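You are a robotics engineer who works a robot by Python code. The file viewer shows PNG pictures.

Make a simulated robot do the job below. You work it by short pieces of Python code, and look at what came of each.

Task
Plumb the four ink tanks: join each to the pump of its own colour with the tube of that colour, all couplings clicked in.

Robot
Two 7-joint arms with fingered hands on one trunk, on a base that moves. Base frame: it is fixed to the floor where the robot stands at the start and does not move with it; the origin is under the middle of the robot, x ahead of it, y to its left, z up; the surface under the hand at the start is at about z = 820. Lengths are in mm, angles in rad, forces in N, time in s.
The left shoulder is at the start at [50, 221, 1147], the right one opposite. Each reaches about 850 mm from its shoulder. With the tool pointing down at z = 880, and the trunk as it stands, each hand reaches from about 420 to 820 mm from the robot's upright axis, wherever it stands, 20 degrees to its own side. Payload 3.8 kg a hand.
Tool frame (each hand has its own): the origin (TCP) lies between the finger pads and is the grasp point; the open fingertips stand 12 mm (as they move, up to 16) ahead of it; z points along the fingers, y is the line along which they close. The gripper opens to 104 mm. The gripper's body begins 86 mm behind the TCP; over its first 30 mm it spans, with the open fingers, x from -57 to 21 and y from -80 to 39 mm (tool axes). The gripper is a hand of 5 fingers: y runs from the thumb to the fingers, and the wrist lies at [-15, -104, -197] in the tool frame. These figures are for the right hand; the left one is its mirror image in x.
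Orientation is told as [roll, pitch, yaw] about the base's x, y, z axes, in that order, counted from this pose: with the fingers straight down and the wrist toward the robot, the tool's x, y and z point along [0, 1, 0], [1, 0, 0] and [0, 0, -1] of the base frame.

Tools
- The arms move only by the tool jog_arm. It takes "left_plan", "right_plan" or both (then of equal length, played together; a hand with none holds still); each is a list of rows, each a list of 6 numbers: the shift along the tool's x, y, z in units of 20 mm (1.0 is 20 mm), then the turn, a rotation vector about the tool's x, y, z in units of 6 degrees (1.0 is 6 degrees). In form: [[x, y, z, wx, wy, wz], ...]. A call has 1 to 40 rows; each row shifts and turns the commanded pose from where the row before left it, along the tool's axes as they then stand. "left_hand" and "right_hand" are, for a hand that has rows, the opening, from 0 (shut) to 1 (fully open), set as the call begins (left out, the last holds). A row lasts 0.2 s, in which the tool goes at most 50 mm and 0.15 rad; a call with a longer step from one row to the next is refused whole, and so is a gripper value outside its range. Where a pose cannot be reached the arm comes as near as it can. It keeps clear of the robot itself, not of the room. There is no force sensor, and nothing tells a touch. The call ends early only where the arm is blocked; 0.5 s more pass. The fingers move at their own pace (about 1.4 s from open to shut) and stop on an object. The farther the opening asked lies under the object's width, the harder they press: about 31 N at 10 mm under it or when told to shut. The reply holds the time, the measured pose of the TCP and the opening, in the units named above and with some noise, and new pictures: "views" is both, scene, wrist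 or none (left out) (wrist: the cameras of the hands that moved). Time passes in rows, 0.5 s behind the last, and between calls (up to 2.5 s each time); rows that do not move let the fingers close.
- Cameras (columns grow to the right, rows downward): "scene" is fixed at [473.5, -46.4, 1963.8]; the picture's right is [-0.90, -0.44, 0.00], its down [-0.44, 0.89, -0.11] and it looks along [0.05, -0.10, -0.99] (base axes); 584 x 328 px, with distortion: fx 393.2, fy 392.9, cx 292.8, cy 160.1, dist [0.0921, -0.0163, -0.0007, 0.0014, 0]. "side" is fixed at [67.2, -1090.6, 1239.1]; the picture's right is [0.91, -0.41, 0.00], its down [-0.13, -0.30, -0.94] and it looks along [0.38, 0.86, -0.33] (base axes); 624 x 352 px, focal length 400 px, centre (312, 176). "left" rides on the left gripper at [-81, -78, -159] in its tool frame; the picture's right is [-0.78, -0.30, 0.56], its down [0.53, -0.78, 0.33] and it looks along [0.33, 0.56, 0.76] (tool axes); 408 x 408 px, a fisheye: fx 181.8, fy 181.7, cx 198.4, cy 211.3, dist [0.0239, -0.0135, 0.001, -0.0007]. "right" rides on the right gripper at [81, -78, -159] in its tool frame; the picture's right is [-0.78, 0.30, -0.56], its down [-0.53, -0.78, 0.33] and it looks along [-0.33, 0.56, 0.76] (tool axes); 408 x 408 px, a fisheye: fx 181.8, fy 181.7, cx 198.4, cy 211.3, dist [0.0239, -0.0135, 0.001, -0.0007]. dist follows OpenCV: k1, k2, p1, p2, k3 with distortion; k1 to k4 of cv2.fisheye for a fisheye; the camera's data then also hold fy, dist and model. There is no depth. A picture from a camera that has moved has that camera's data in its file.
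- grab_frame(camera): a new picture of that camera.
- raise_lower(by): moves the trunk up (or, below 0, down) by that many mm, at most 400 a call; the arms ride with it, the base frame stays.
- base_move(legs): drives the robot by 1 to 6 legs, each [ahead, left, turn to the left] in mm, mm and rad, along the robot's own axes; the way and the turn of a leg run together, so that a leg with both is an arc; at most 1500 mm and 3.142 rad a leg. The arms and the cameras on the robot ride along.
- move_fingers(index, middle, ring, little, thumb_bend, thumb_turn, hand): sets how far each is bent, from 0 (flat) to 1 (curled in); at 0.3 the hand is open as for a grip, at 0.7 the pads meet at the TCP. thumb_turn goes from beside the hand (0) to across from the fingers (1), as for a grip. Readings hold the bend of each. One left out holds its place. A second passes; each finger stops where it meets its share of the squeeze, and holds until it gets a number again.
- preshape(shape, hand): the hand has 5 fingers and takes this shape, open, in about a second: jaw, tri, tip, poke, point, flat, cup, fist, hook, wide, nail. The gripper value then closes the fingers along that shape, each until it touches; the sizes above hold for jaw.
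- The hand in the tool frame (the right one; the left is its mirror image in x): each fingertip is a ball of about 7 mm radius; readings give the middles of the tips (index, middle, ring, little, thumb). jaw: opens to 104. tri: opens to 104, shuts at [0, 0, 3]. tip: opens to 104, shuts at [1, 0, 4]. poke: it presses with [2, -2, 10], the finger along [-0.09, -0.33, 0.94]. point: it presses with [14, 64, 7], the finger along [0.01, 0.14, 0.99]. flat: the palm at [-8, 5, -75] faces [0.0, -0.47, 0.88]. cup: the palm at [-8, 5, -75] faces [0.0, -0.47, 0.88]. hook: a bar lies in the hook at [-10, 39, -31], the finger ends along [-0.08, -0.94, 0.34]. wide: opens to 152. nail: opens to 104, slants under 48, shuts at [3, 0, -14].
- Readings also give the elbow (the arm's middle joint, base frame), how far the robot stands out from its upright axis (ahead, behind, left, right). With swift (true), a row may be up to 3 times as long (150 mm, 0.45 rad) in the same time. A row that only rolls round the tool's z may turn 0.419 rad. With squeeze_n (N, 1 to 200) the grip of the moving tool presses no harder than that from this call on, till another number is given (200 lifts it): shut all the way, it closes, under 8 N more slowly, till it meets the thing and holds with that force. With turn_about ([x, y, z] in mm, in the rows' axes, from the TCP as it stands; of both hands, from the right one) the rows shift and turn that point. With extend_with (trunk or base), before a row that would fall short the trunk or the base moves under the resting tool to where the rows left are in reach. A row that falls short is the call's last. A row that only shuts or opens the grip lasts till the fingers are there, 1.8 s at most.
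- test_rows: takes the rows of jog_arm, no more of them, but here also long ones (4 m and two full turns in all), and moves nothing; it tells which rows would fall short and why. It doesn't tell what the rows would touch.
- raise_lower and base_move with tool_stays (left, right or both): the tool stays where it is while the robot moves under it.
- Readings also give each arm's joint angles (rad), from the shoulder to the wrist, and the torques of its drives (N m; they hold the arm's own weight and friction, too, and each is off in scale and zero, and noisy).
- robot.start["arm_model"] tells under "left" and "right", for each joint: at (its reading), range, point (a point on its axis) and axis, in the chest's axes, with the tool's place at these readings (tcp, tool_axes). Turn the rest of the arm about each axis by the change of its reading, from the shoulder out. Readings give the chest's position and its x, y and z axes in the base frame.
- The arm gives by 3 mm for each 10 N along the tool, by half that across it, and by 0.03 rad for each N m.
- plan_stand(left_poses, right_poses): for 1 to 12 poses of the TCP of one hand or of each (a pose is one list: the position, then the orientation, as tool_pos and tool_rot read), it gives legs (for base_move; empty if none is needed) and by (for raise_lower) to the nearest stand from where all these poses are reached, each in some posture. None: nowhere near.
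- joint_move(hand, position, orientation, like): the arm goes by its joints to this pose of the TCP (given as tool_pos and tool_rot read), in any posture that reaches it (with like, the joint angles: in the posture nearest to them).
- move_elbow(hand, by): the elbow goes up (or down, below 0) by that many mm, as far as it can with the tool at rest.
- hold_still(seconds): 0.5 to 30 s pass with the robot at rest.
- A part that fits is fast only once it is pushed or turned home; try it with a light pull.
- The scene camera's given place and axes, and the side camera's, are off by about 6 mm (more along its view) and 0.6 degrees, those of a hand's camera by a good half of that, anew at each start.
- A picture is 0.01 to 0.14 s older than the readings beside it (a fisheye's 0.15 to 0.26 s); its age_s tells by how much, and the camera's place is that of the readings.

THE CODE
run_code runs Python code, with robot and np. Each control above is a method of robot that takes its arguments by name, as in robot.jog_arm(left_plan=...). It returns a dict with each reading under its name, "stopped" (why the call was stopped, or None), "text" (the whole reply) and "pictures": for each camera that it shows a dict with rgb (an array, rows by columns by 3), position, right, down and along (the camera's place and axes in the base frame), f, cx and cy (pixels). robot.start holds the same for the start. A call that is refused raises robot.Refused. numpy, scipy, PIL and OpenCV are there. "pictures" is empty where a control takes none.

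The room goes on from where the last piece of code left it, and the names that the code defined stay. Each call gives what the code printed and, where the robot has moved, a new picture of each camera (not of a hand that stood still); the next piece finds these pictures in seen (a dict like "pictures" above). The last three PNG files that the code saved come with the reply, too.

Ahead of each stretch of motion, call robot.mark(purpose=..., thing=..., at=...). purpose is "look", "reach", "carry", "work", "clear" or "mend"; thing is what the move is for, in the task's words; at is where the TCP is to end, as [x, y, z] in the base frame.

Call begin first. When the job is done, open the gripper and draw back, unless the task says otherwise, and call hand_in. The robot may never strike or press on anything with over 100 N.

Request:
begin()

```text
The code runs in /workdir/runs/start0.
clock: 0.0
left_tool_pos: [489.9, -81.5, 1181.9]
left_tool_rot: [-0.001, 0.0, -0.001]
left_finger_gap: 103.5
left_shape: jaw
left_bend: [0.3, 0.3, 0.3, 0.3, 0.3, 0.97]
left_fingertips: [[-5.5, 57.9, 3.1], [11.3, 59.5, 4.2], [26.9, 59.7, 0.1], [42.7, 57.5, -19.5], [-0.4, -59.6, 1.8]]
left_joint angles: [1.808, 0.014, -0.97, 1.477, 0.897, -2.011, 1.134]
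left_joint torques: [13.76, -0.25, 5.09, -1.21, -0.67, 0.4, 0.27]
left_elbow: [339.5, 201.3, 1192.5]
right_tool_pos: [371.2, -468.2, 1218.4]
right_tool_rot: [0.0, 0.001, 0.0]
right_finger_gap: 103.7
right_shape: jaw
right_bend: [0.3, 0.3, 0.3, 0.3, 0.3, 0.97]
right_fingertips: [[5.9, 58.4, 2.6], [-10.3, 58.7, 3.5], [-28.2, 59.2, -0.3], [-42.8, 57.6, -18.9], [0.8, -59.1, 1.1]]
right_joint angles: [0.52, 1.484, 0.572, 1.803, 1.555, -1.887, 0.194]
right_joint torques: [5.28, 12.44, 4.02, 0.01, -0.17, 0.9, 0.05]
right_elbow: [73.5, -512.3, 1148.5]
trunk travel left (down, up): [-225.0, 231.0]
robot x, y, heading: [1.6, -1.1, -0.0]
stands out: [567.0, 322.0, 291.0, 572.0]
chest position: [9.7, -0.3, 1153.0]
chest axes: [[0.99, 0.0, -0.1411], [0.0, 1.0, 0.0001], [0.1411, -0.0001, 0.99]]
at 0 s; pictures: scene, right, left, side
```

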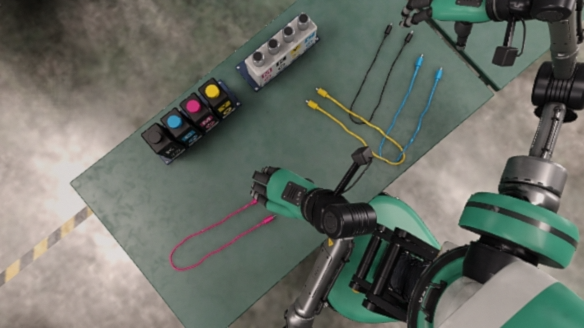

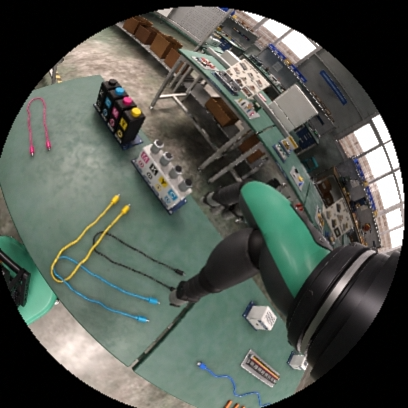

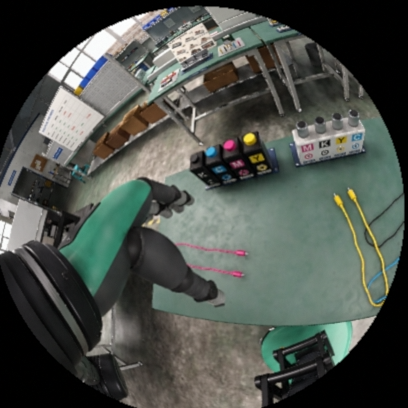

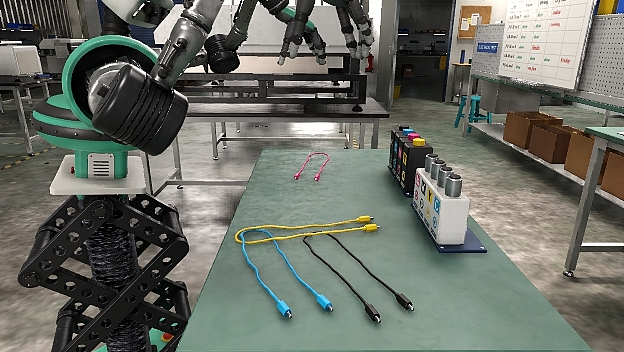

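```python
import numpy as np, cv2
from PIL import Image
print(robot.start.keys())
for k,v in robot.start['pictures'].items():
    print(k,{kk:(vv if kk!='rgb' else vv.shape) for kk,vv in v.items()})
print(robot.start['arm_model'])
def up(pic,name,box=None,s=3):
    im=pic['rgb'] if isinstance(pic,dict) else pic
    if box is not None:
        x0,y0,x1,y1=box; im=im[y0:y1,x0:x1]
    im=cv2.resize(np.ascontiguousarray(im),None,fx=s,fy=s,interpolation=cv2.INTER_CUBIC)
    Image.fromarray(im).save(name)
P=robot.start['pictures']
up(P['scene'],'a.png',s=3)
up(P['side'],'b.png',s=3)
up(P['left'],'c.png',(160,100,408,330),s=5)
```

```text
dict_keys(['stopped', 'text', 'clock', 'left_tool_pos', 'left_tool_rot', 'left_finger_gap', 'left_shape', 'left_bend', 'left_fingertips', 'left_joint angles', 'left_joint torques', 'left_elbow', 'right_tool_pos', 'right_tool_rot', 'right_finger_gap', 'right_shape', 'right_bend', 'right_fingertips', 'right_joint angles', 'right_joint torques', 'right_elbow', 'trunk travel left (down, up)', 'robot x, y, heading', 'stands out', 'chest position', 'chest axes', 'pictures', 'arm_model'])
scene {'position': array([ 473.5,  -46.4, 1963.8]), 'right': array([-0.8971, -0.4417,  0.    ]), 'down': array([-0.4388,  0.8912, -0.1147]), 'along': array([ 0.0507, -0.1029, -0.9934]), 'f': 393.2, 'cx': 292.8, 'cy': 160.1, 'fy': 392.9, 'dist': array([ 0.0921, -0.0163, -0.0007,  0.0014,  0.    ]), 'model': 'radial', 'age_s': 0.087, 'rgb': (328, 584, 3)}
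right {'position': array([ 291.4, -386.7, 1376.8]), 'right': array([ 0.296 , -0.7754,  0.5577]), 'down': array([-0.777 , -0.5351, -0.3317]), 'along': array([ 0.5556, -0.3351, -0.7608]), 'f': 181.8, 'cx': 198.4, 'cy': 211.3, 'fy': 181.7, 'dist': array([ 0.0239, -0.0135,  0.001 , -0.0007]), 'model': 'fisheye', 'age_s': 0.202, 'rgb': (408, 408, 3)}
left {'position': array([ 411.4, -163.4, 1340.9]), 'right': array([-0.2947, -0.7763, -0.5572]), 'down': array([-0.7774,  0.5339, -0.3326]), 'along': array([ 0.5557,  0.3351, -0.7609]), 'f': 181.8, 'cx': 198.4, 'cy': 211.3, 'fy': 181.7, 'dist': array([ 0.0239, -0.0135,  0.001 , -0.0007]), 'model': 'fisheye', 'age_s': 0.155, 'rgb': (408, 408, 3)}
side {'position': array([   67.2, -1090.6,  1239.1]), 'right': array([ 0.9143, -0.4051,  0.    ]), 'down': array([-0.1325, -0.299 , -0.945 ]), 'along': array([ 0.3829,  0.864 , -0.3271]), 'f': 399.7, 'cx': 312.0, 'cy': 176.0, 'age_s': 0.109, 'rgb': (352, 624, 3)}
{'left': {'at': [1.80764, 0.01344, -0.97023, 1.4769, 0.89675, -2.0101, 1.13411], 'range': [[-1.15192, 2.96706], [-0.40143, 2.56563], [-2.56563, 2.56563], [0.03491, 2.51327], [-2.86234, 2.86234], [-2.00713, 2.00713], [-3.00197, 3.00197]], 'point': [[39.7, 152.2, 0.2], [39.7, 221.3, 0.2], [124.9, 222.5, 20.8], [319.9, 200.8, 85.1], [345.7, 117.4, 150.5], [339.0, -65.4, 278.0], [377.9, -65.4, 239.1]], 'axis': [[0.0, -1.0, 0.0001], [-0.2349, 0.0001, 0.972], [-0.9719, -0.0135, -0.2349], [0.2012, -0.5652, -0.8001], [0.0302, 0.82, -0.5716], [-0.6394, -0.4237, -0.6416], [-0.7082, -0.0003, 0.706]], 'slides': [False, False, False, False, False, False, False], 'tcp': [470.1, -80.4, 97.4], 'tool_axes': [[-0.0008, 1.0, -0.0003], [0.9901, 0.0008, 0.1407], [0.1407, -0.0002, -0.9901]]}, 'right': {'at': [0.52011, 1.48283, 0.57212, 1.80258, 1.55579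, -1.88635, 0.19321], 'range': [[-1.15192, 2.96706], [-0.40143, 2.56563], [-2.56563, 2.56563], [0.03491, 2.51327], [-2.86234, 2.86234], [-2.00713, 2.00713], [-3.00197, 3.00197]], 'point': [[39.7, -151.9, 0.3], [39.7, -220.9, 0.3], [43.5, -308.2, -6.4], [66.1, -513.2, 4.2], [116.6, -523.1, 100.4], [214.5, -482.3, 296.6], [253.5, -482.3, 257.7]], 'axis': [[0.0, -1.0, 0.0001], [-0.8677, -0.0001, -0.4971], [0.0437, -0.9961, -0.0761], [-0.8861, -0.0738, 0.4576], [0.4391, 0.1827, 0.8797], [0.1353, -0.9814, 0.1363], [0.7081, -0.0004, -0.7062]], 'slides': [False, False, False, False, False, False, False], 'tcp': [345.6, -467.4, 116.0], 'tool_axes': [[0.0003, 1.0, -0.0003], [0.9901, -0.0002, 0.1405], [0.1405, -0.0004, -0.9901]]}}
at 0 s; pictures: a.png, b.png, c.png
```

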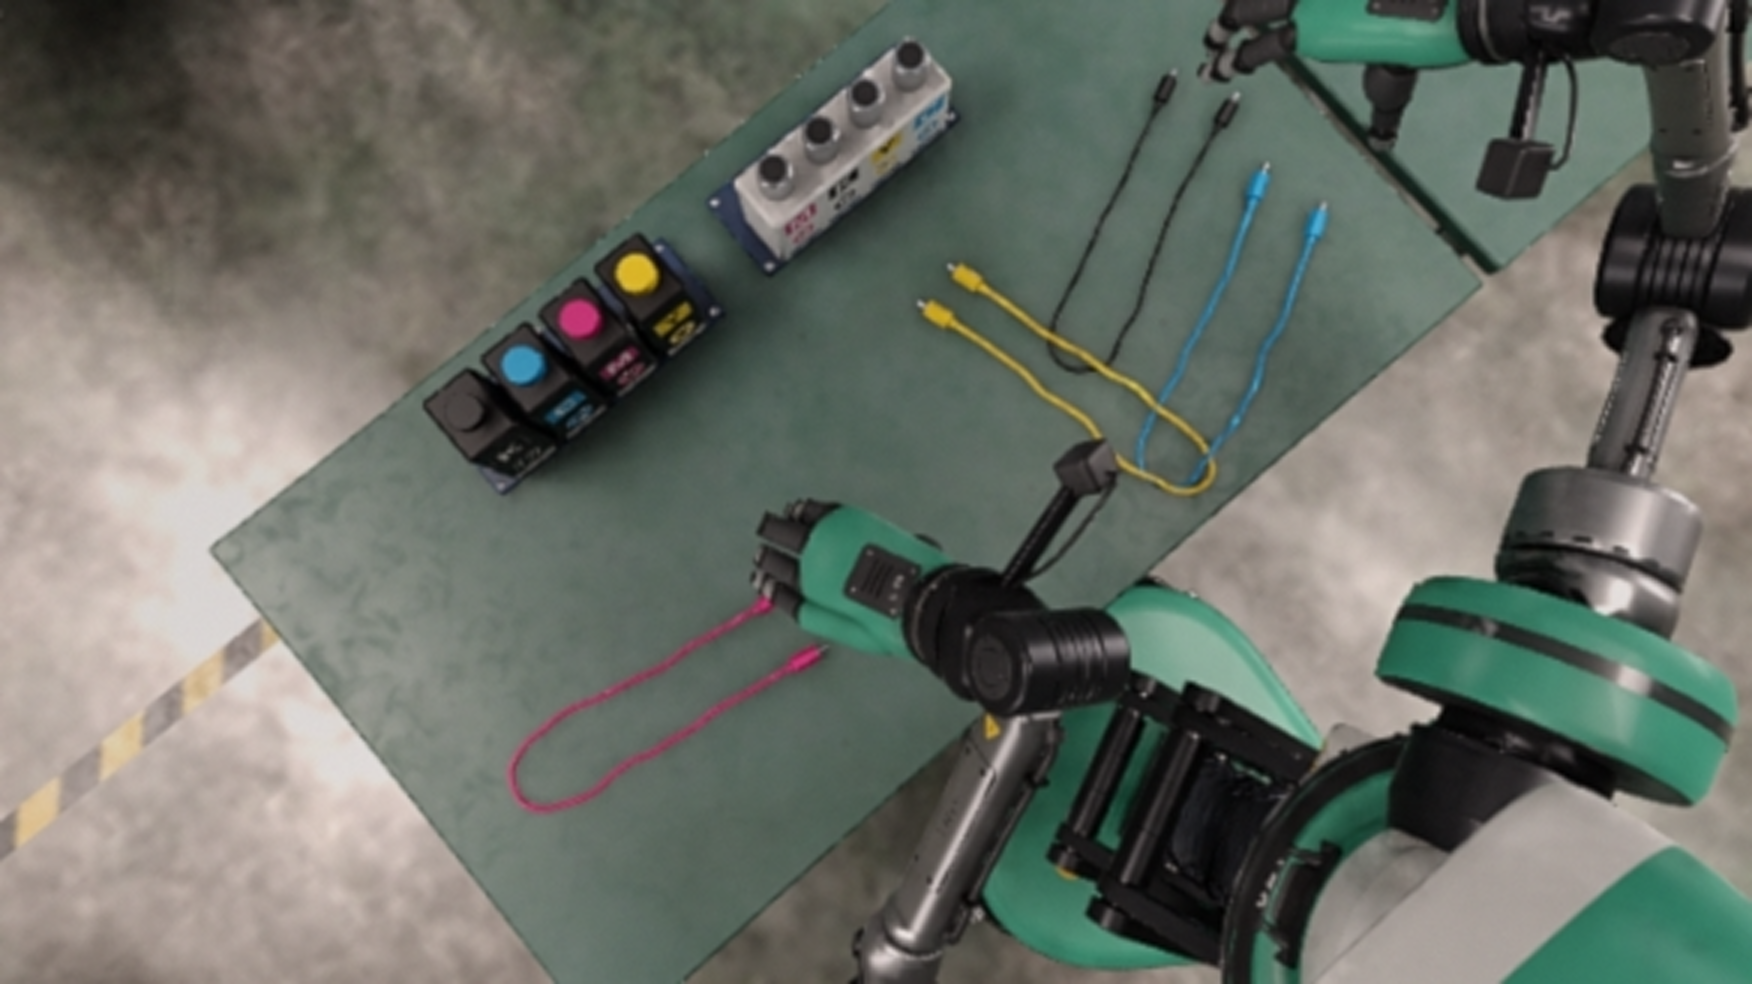

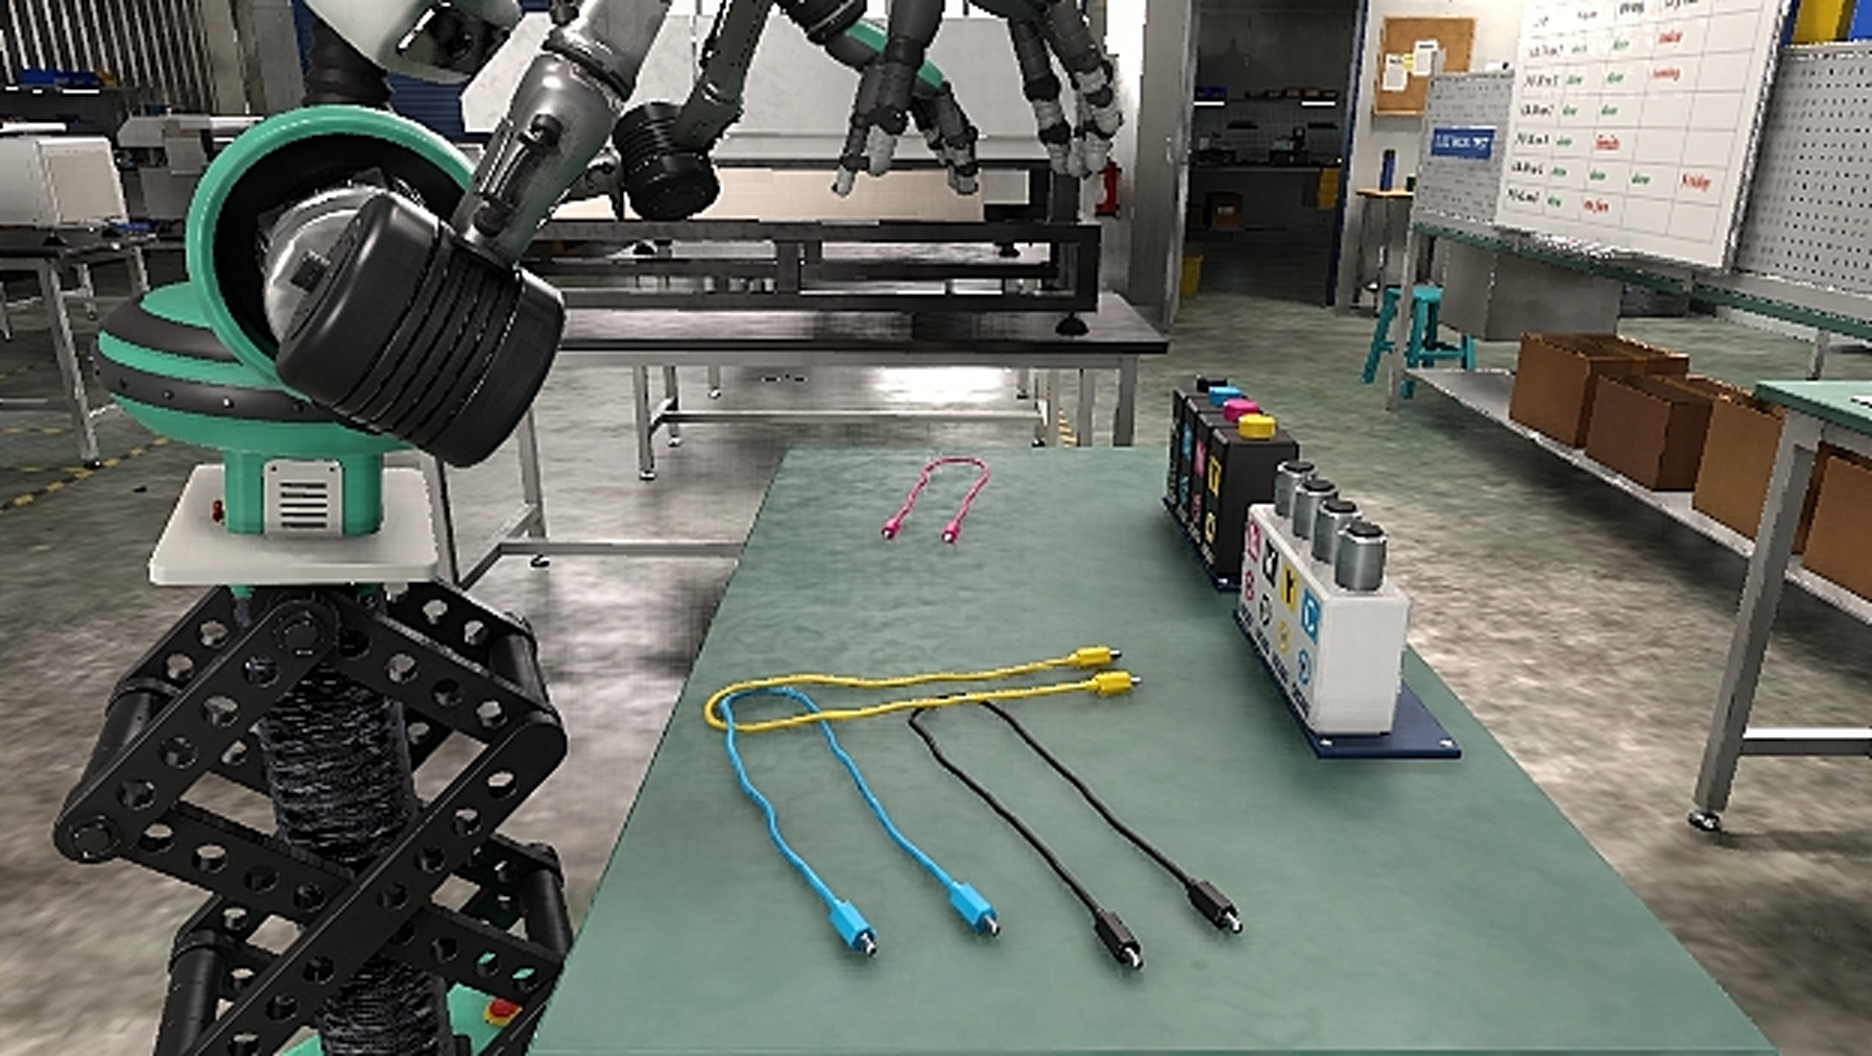

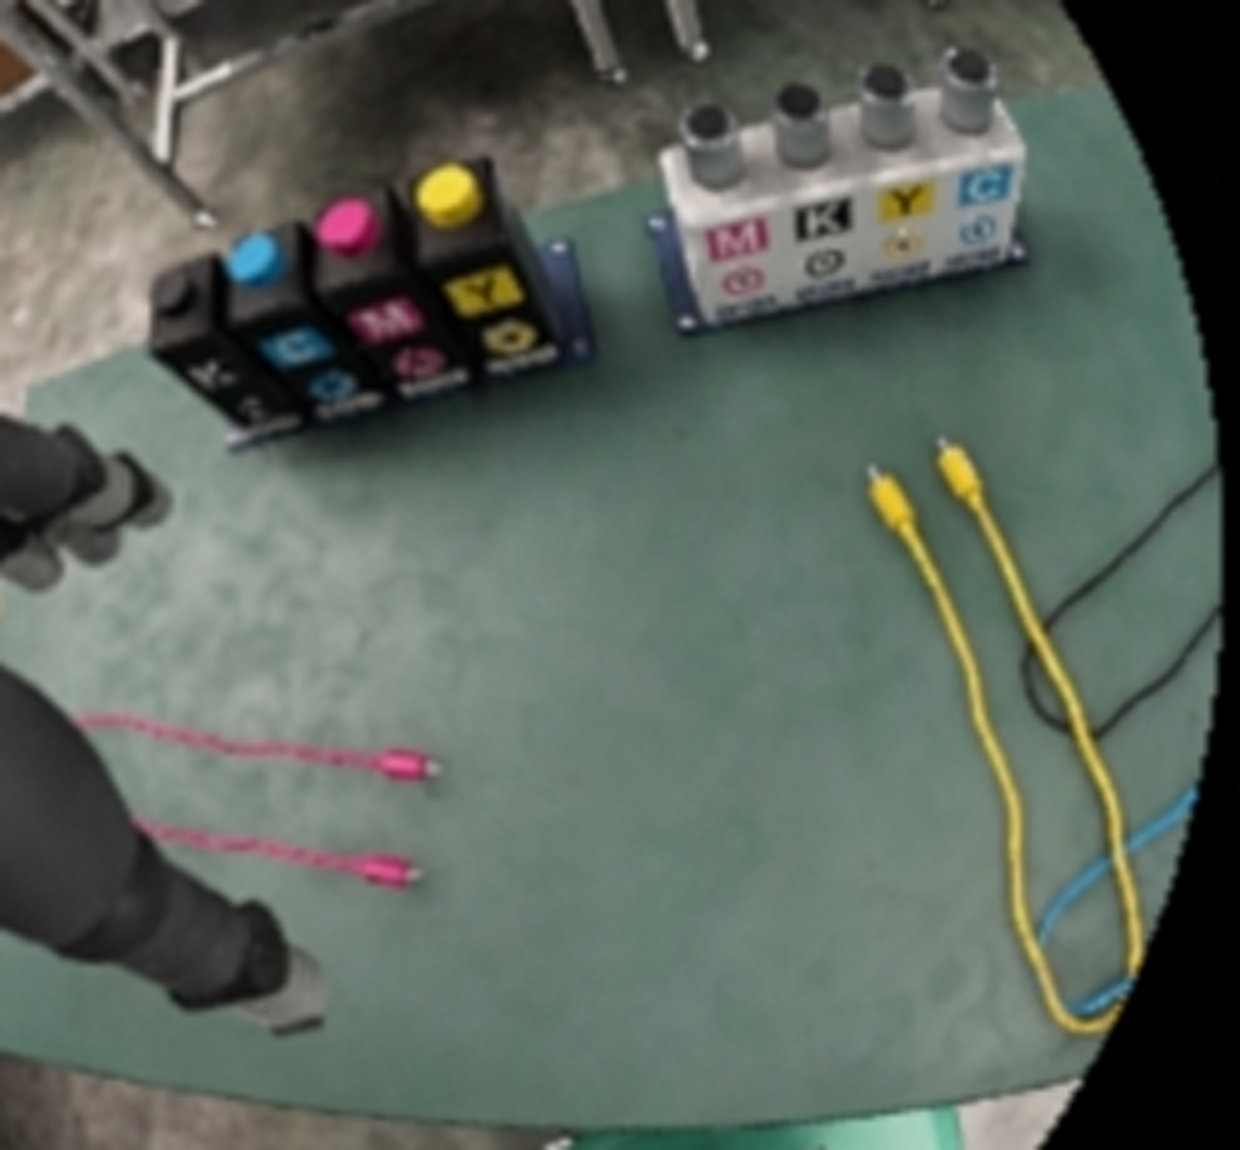

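```python
from scipy.spatial.transform import Rotation as Rot
from scipy.optimize import least_squares
np.set_printoptions(precision=3,suppress=True,linewidth=160)
def camR(c): 
    M=np.array([c['right'],c['down'],c['along']],float)
    U,_,Vt=np.linalg.svd(M); return U@Vt
def proj(c,X):
    X=np.atleast_2d(np.array(X,float)); p=(X-np.array(c['position']))@camR(c).T
    fx=c['f']; fy=c.get('fy',fx); m=c.get('model')
    if m=='fisheye':
        r=np.hypot(p[:,0],p[:,1]); th=np.arctan2(r,p[:,2]); k=c['dist']
        td=th*(1+k[0]*th**2+k[1]*th**4+k[2]*th**6+k[3]*th**8)
        s=td/np.maximum(r,1e-9); x=p[:,0]*s; y=p[:,1]*s
    else:
        x=p[:,0]/p[:,2]; y=p[:,1]/p[:,2]
        if m=='radial':
            k1,k2,p1,p2,k3=c['dist']; r2=x*x+y*y; d=1+k1*r2+k2*r2**2+k3*r2**3
            x,y=x*d+2*p1*x*y+p2*(r2+2*x*x), y*d+p1*(r2+2*y*y)+2*p2*x*y
    o=np.stack([fx*x+c['cx'],fy*y+c['cy']],1)
    return o if len(o)>1 else o[0]
def ray(c,uv):
    fx=c['f']; fy=c.get('fy',fx); m=c.get('model')
    x=(uv[0]-c['cx'])/fx; y=(uv[1]-c['cy'])/fy
    if m=='fisheye':
        td=np.hypot(x,y); k=c['dist']; th=td
        for _ in range(20): th=td/(1+k[0]*th**2+k[1]*th**4+k[2]*th**6+k[3]*th**8)
        d=np.array([np.sin(th)*x/max(td,1e-9),np.sin(th)*y/max(td,1e-9),np.cos(th)])
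    else:
        if m=='radial':
            K=np.array([[fx,0,c['cx']],[0,fy,c['cy']],[0,0,1]])
            x,y=cv2.undistortPoints(np.array([[uv]],float),K,np.array(c['dist']))[0,0]
        d=np.array([x,y,1.]); d/=np.linalg.norm(d)
    return camR(c).T@d
def onz(c,uv,z):
    d=ray(c,uv); o=np.array(c['position'],float); return o+d*(z-o[2])/d[2]
def tri(obs):
    A=np.zeros((3,3));b=np.zeros(3)
    for c,uv in obs:
        d=ray(c,uv); M=np.eye(3)-np.outer(d,d); A+=M; b+=M@np.array(c['position'])
    X=np.linalg.solve(A,b)
    X=least_squares(lambda X:np.concatenate([proj(c,X)-np.array(uv) for c,uv in obs]),X).x
    return X,[np.round(proj(c,X)-np.array(uv),1) for c,uv in obs]
def grab(cam,n=6):
    ims=[];pos=[];ax=[]
    for i in range(n):
        r=robot.grab_frame(camera=cam); c=r['pictures'][cam]; ims.append(c['rgb'].astype(float)); pos.append(c['position']); ax.append([c['right'],c['down'],c['along']])
    c=dict(c); c['rgb']=np.clip(np.mean(ims,0)+.5,0,255).astype(np.uint8); c['position']=np.mean(pos,0)
    a=np.mean(ax,0); c['right'],c['down'],c['along']=a; c['sd']=np.std(ims,0).mean()
    return c
def zoom(c,name,box,s=8,pts=None,gam=1.0,step=10,ret=False):
    x0,y0,x1,y1=box
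    im=c['rgb'][y0:y1,x0:x1]
    im=(255*(im/255.)**gam).astype(np.uint8)
    im=cv2.resize(np.ascontiguousarray(im),None,fx=s,fy=s,interpolation=cv2.INTER_CUBIC)
    for x in range((x0//step+1)*step,x1,step):
        X=int((x-x0+.5)*s); cv2.line(im,(X,0),(X,8),(255,255,0),1); cv2.putText(im,str(x),(X-12,20),0,0.4,(255,255,0),1)
    for y in range((y0//step+1)*step,y1,step):
        Y=int((y-y0+.5)*s); cv2.line(im,(0,Y),(8,Y),(255,255,0),1); cv2.putText(im,str(y),(10,Y+4),0,0.4,(255,255,0),1)
    if pts is not None:
        for p in np.atleast_2d(pts):
            cv2.drawMarker(im,(int((p[0]-x0+.5)*s),int((p[1]-y0+.5)*s)),(255,0,0),cv2.MARKER_CROSS,7,1)
    if name: Image.fromarray(im).save(name)
    if ret: return im
r=robot.grab_frame(camera='side'); print(r.keys(), r.get('text'))
C0={k:grab(k,8) for k in ['scene','side','left','right']}
print({k:v['sd'] for k,v in C0.items()})
zoom(C0['side'],'a.png',(340,115,500,265),8)
zoom(C0['scene'],'b.png',(130,0,340,175),7)
zoom(C0['left'],'c.png',(180,100,380,200),8)
```

```text
dict_keys(['stopped', 'text', 'taken', 'pictures']) taken
{'scene': np.float64(0.6900878614467781), 'side': np.float64(0.6785581261049407), 'left': np.float64(5.297003719693239), 'right': np.float64(3.9299875372188584)}
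at 0 s; pictures: a.png, b.png, c.png
```

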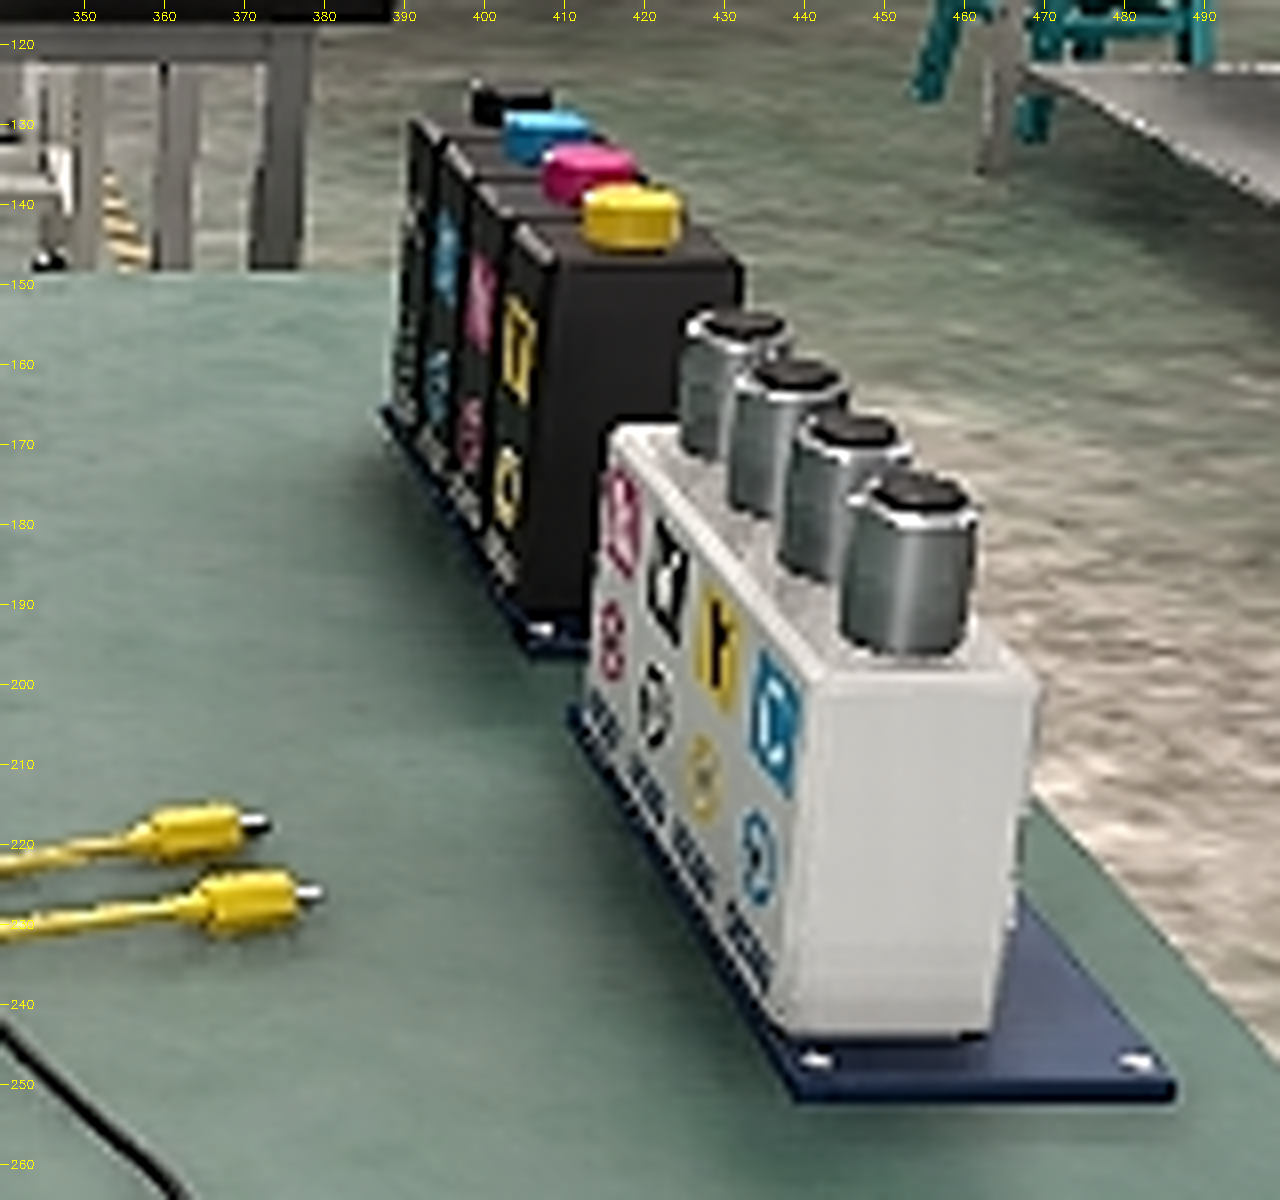

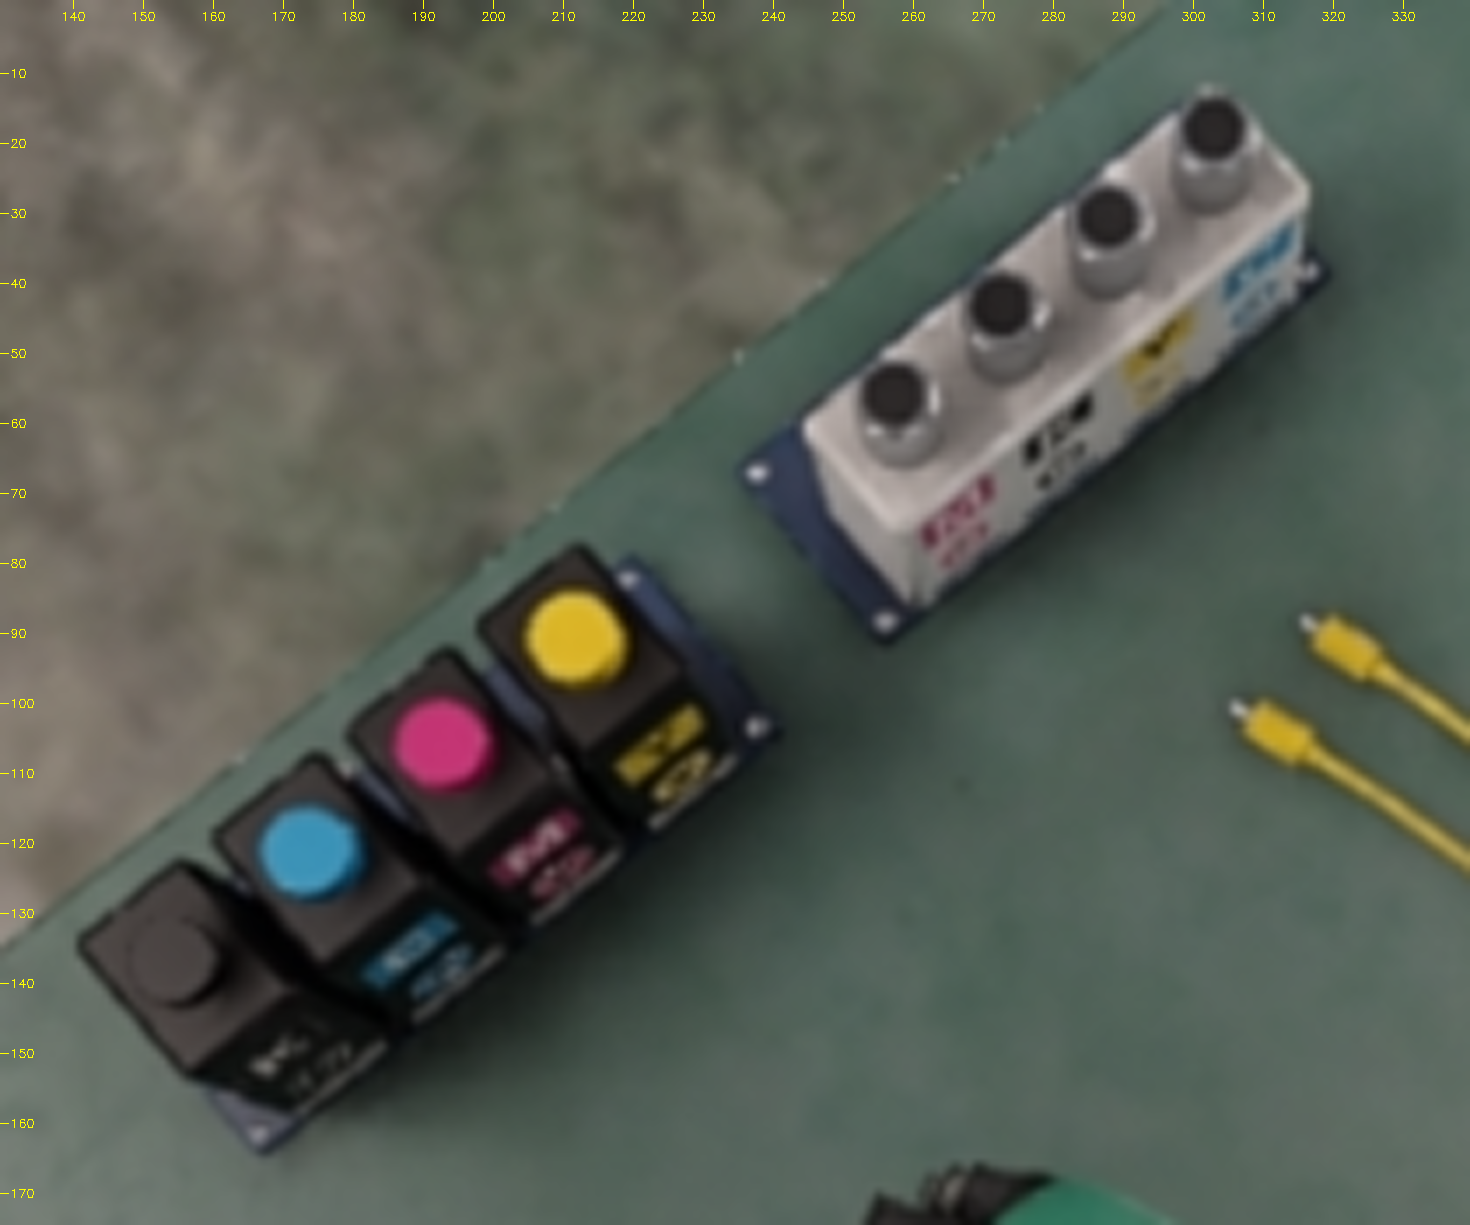

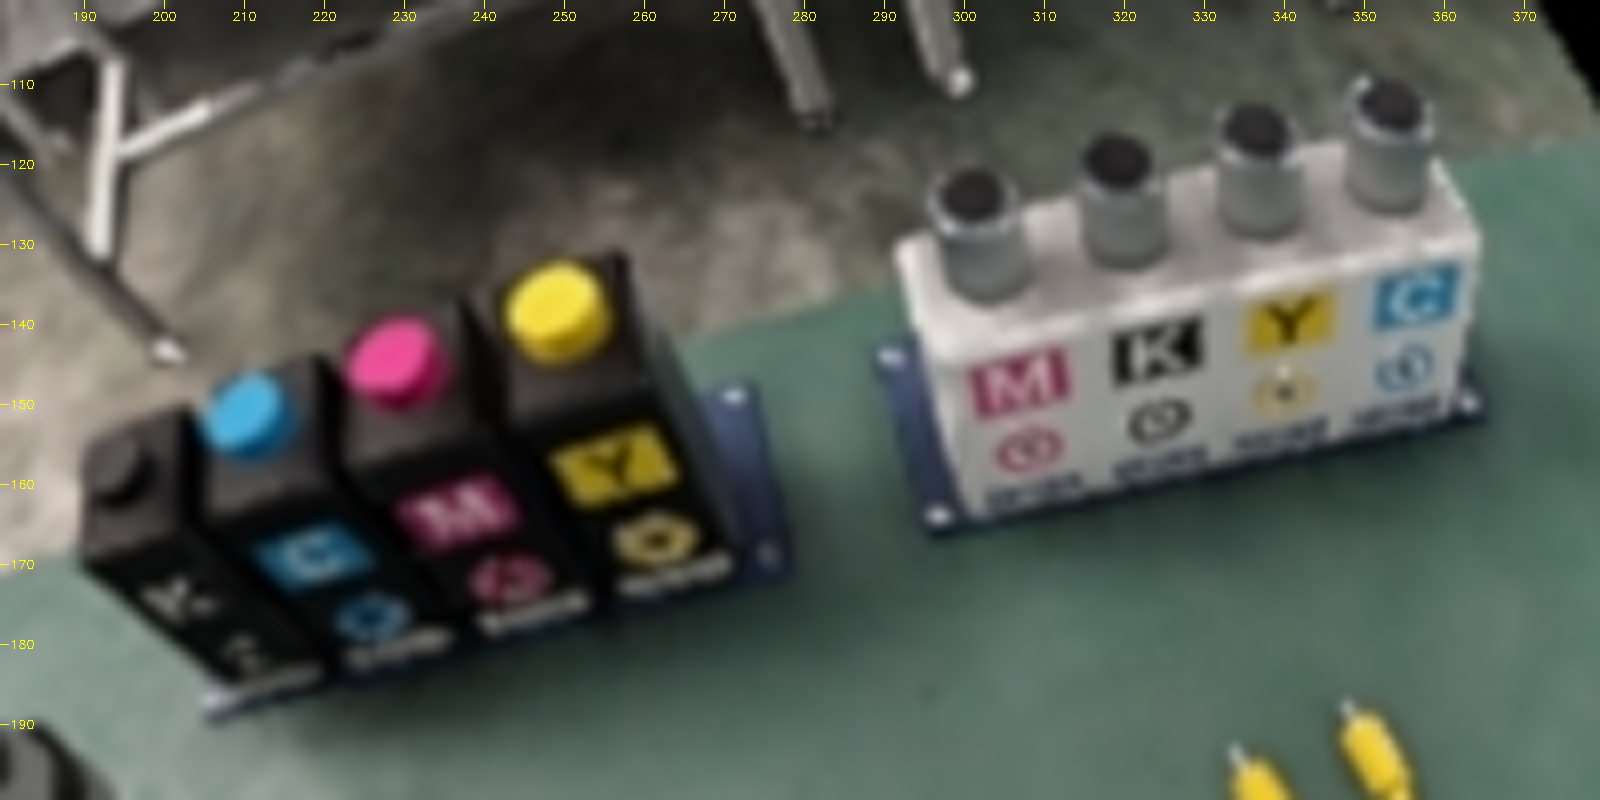

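```python
zoom(C0['side'],'a.png',(265,280,425,335),11)
zoom(C0['right'],'b.png',(85,70,205,225),9)
zoom(C0['scene'],'c.png',(295,10,455,175),8)
```

```text
at 0 s; pictures: a.png, b.png, c.png
```

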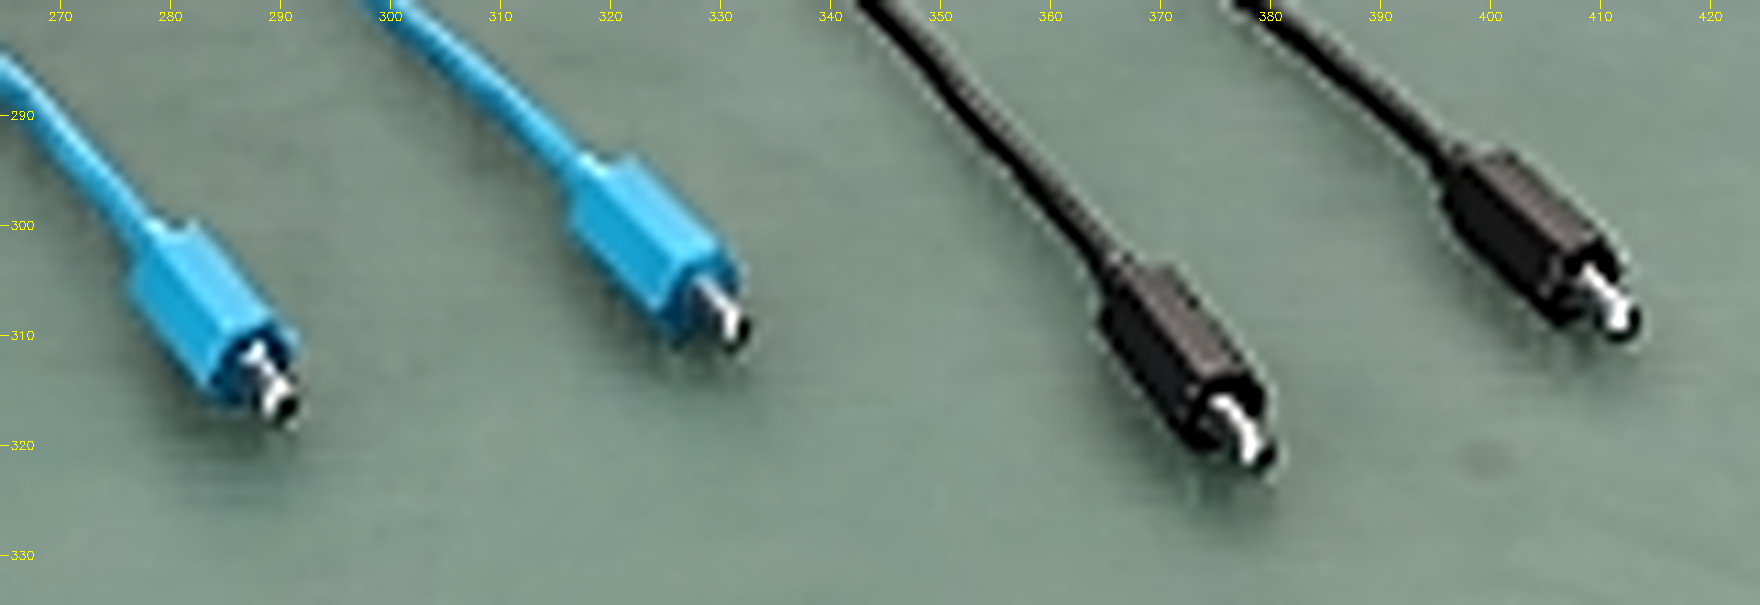

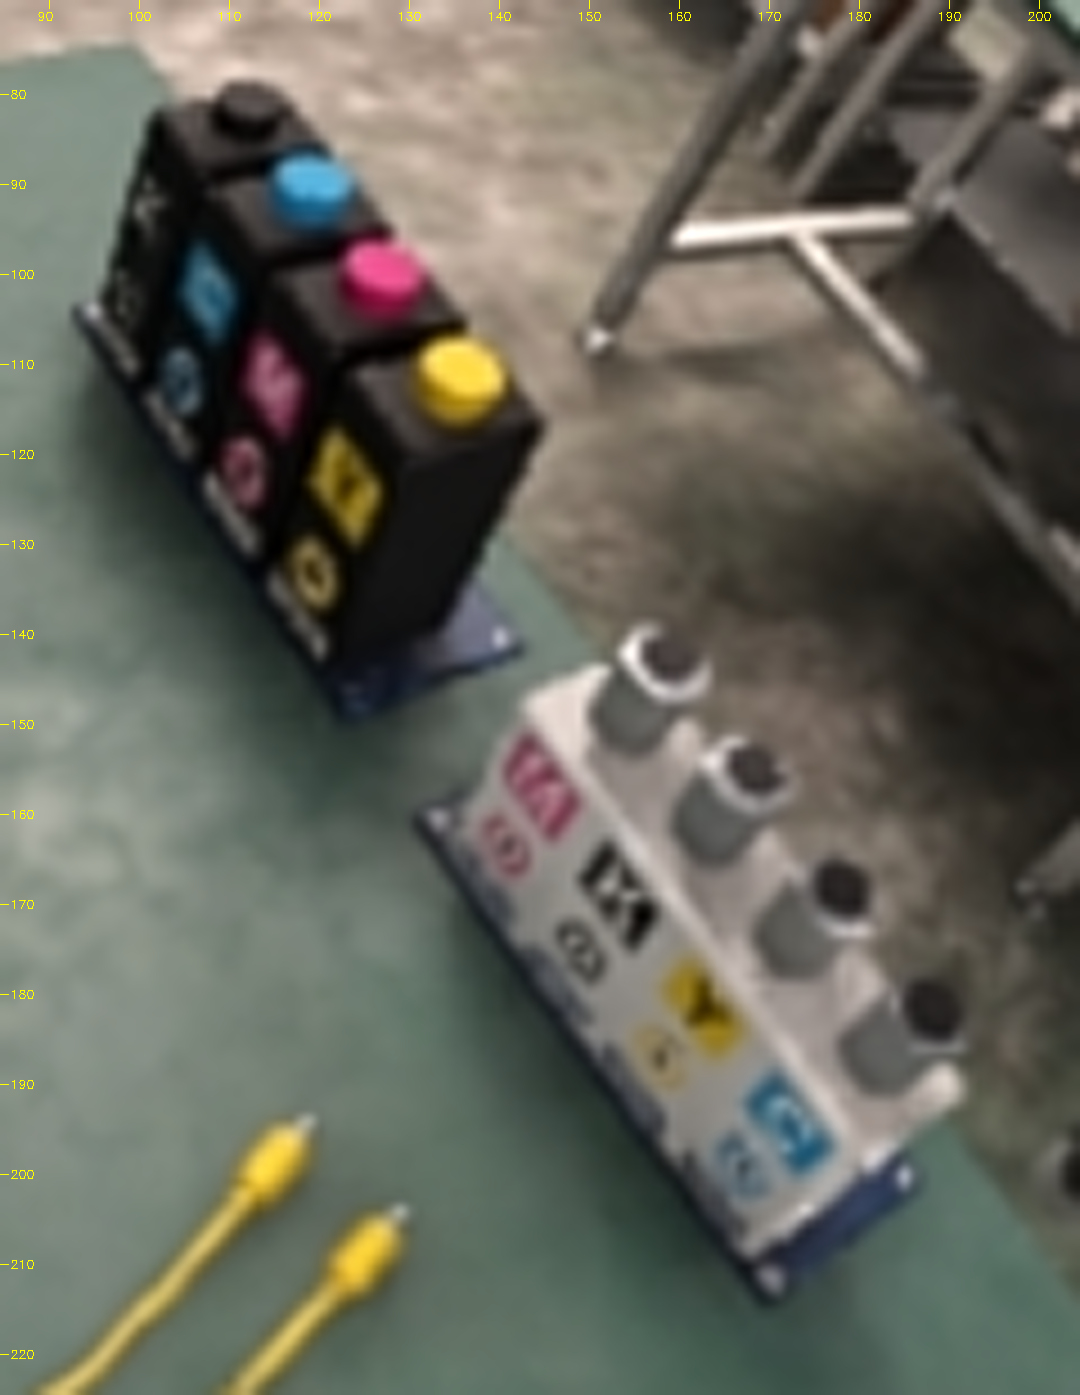

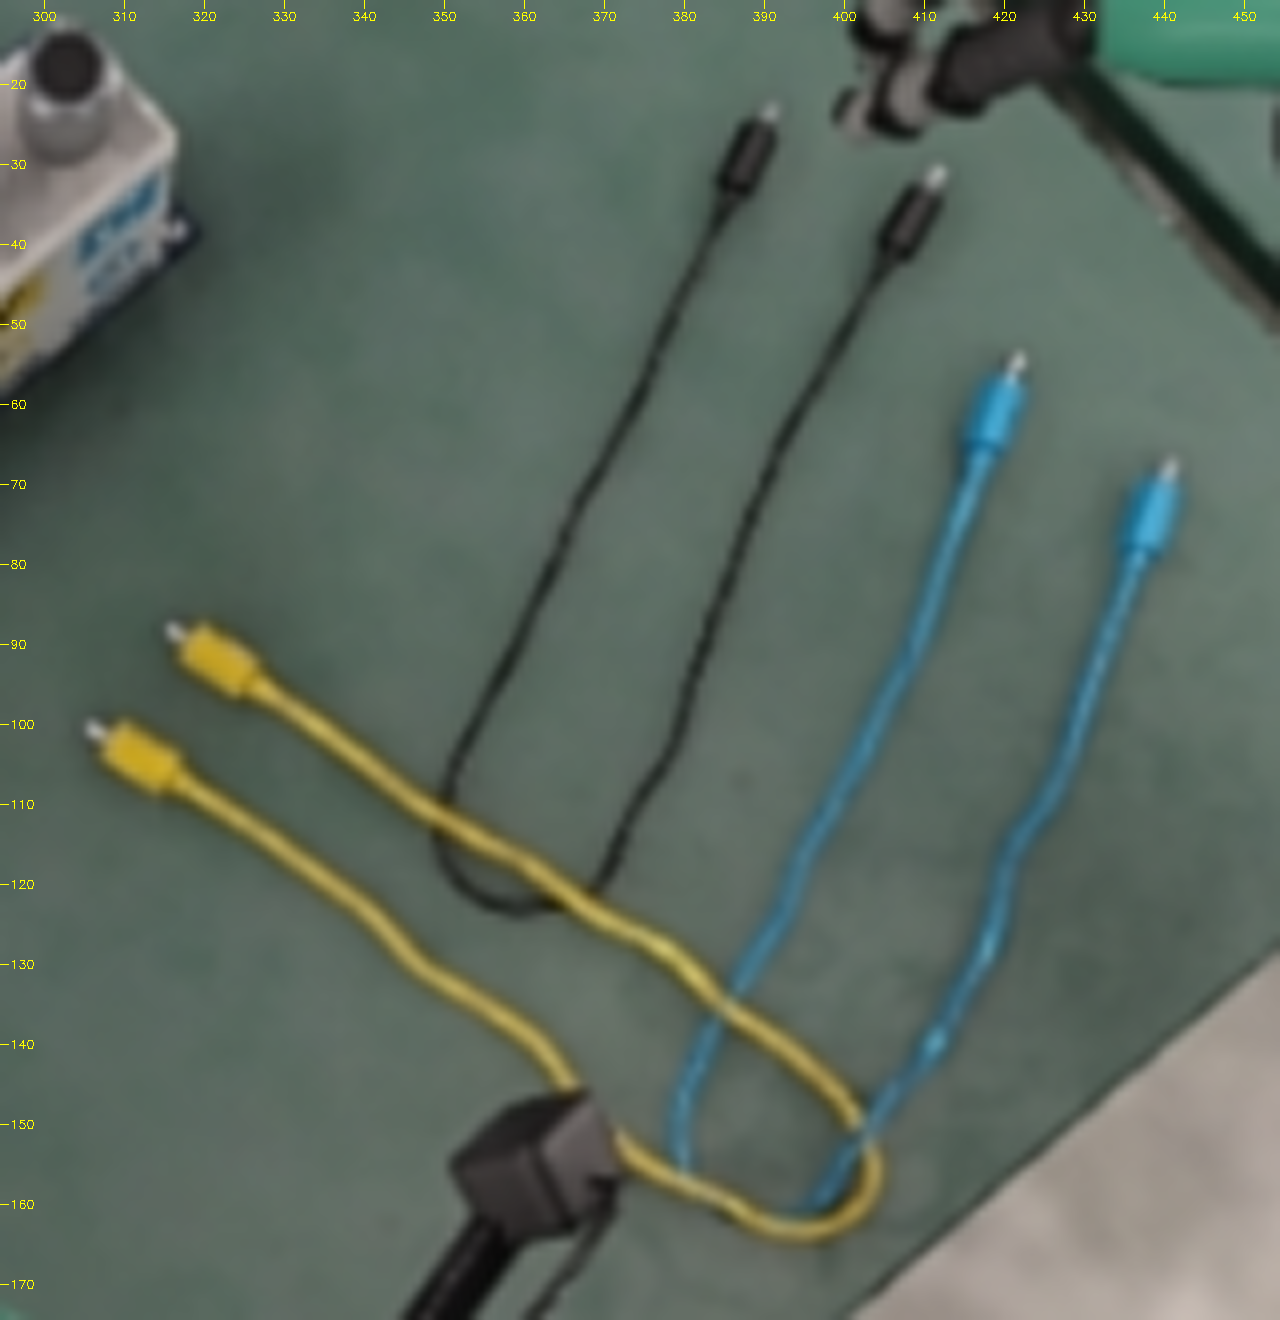

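```python
zoom(C0['side'],'a.png',(225,205,385,260),11)
zoom(C0['right'],'b.png',(40,185,200,335),8)
a=zoom(C0['left'],None,(215,235,265,290),10,ret=True)
b=zoom(C0['right'],None,(15,120,65,175),10,ret=True)
c=zoom(C0['side'],None,(285,140,335,195),10,ret=True)
d=zoom(C0['scene'],None,(235,185,285,240),10,ret=True)
e=zoom(C0['left'],None,(320,175,370,230),10,ret=True)
f=zoom(C0['left'],None,(355,260,405,315),10,ret=True)
Image.fromarray(np.vstack([np.hstack([a,b,c]),np.hstack([d,e,f])])).save('c.png')
```

```text
at 0 s; pictures: a.png, b.png, c.png
```

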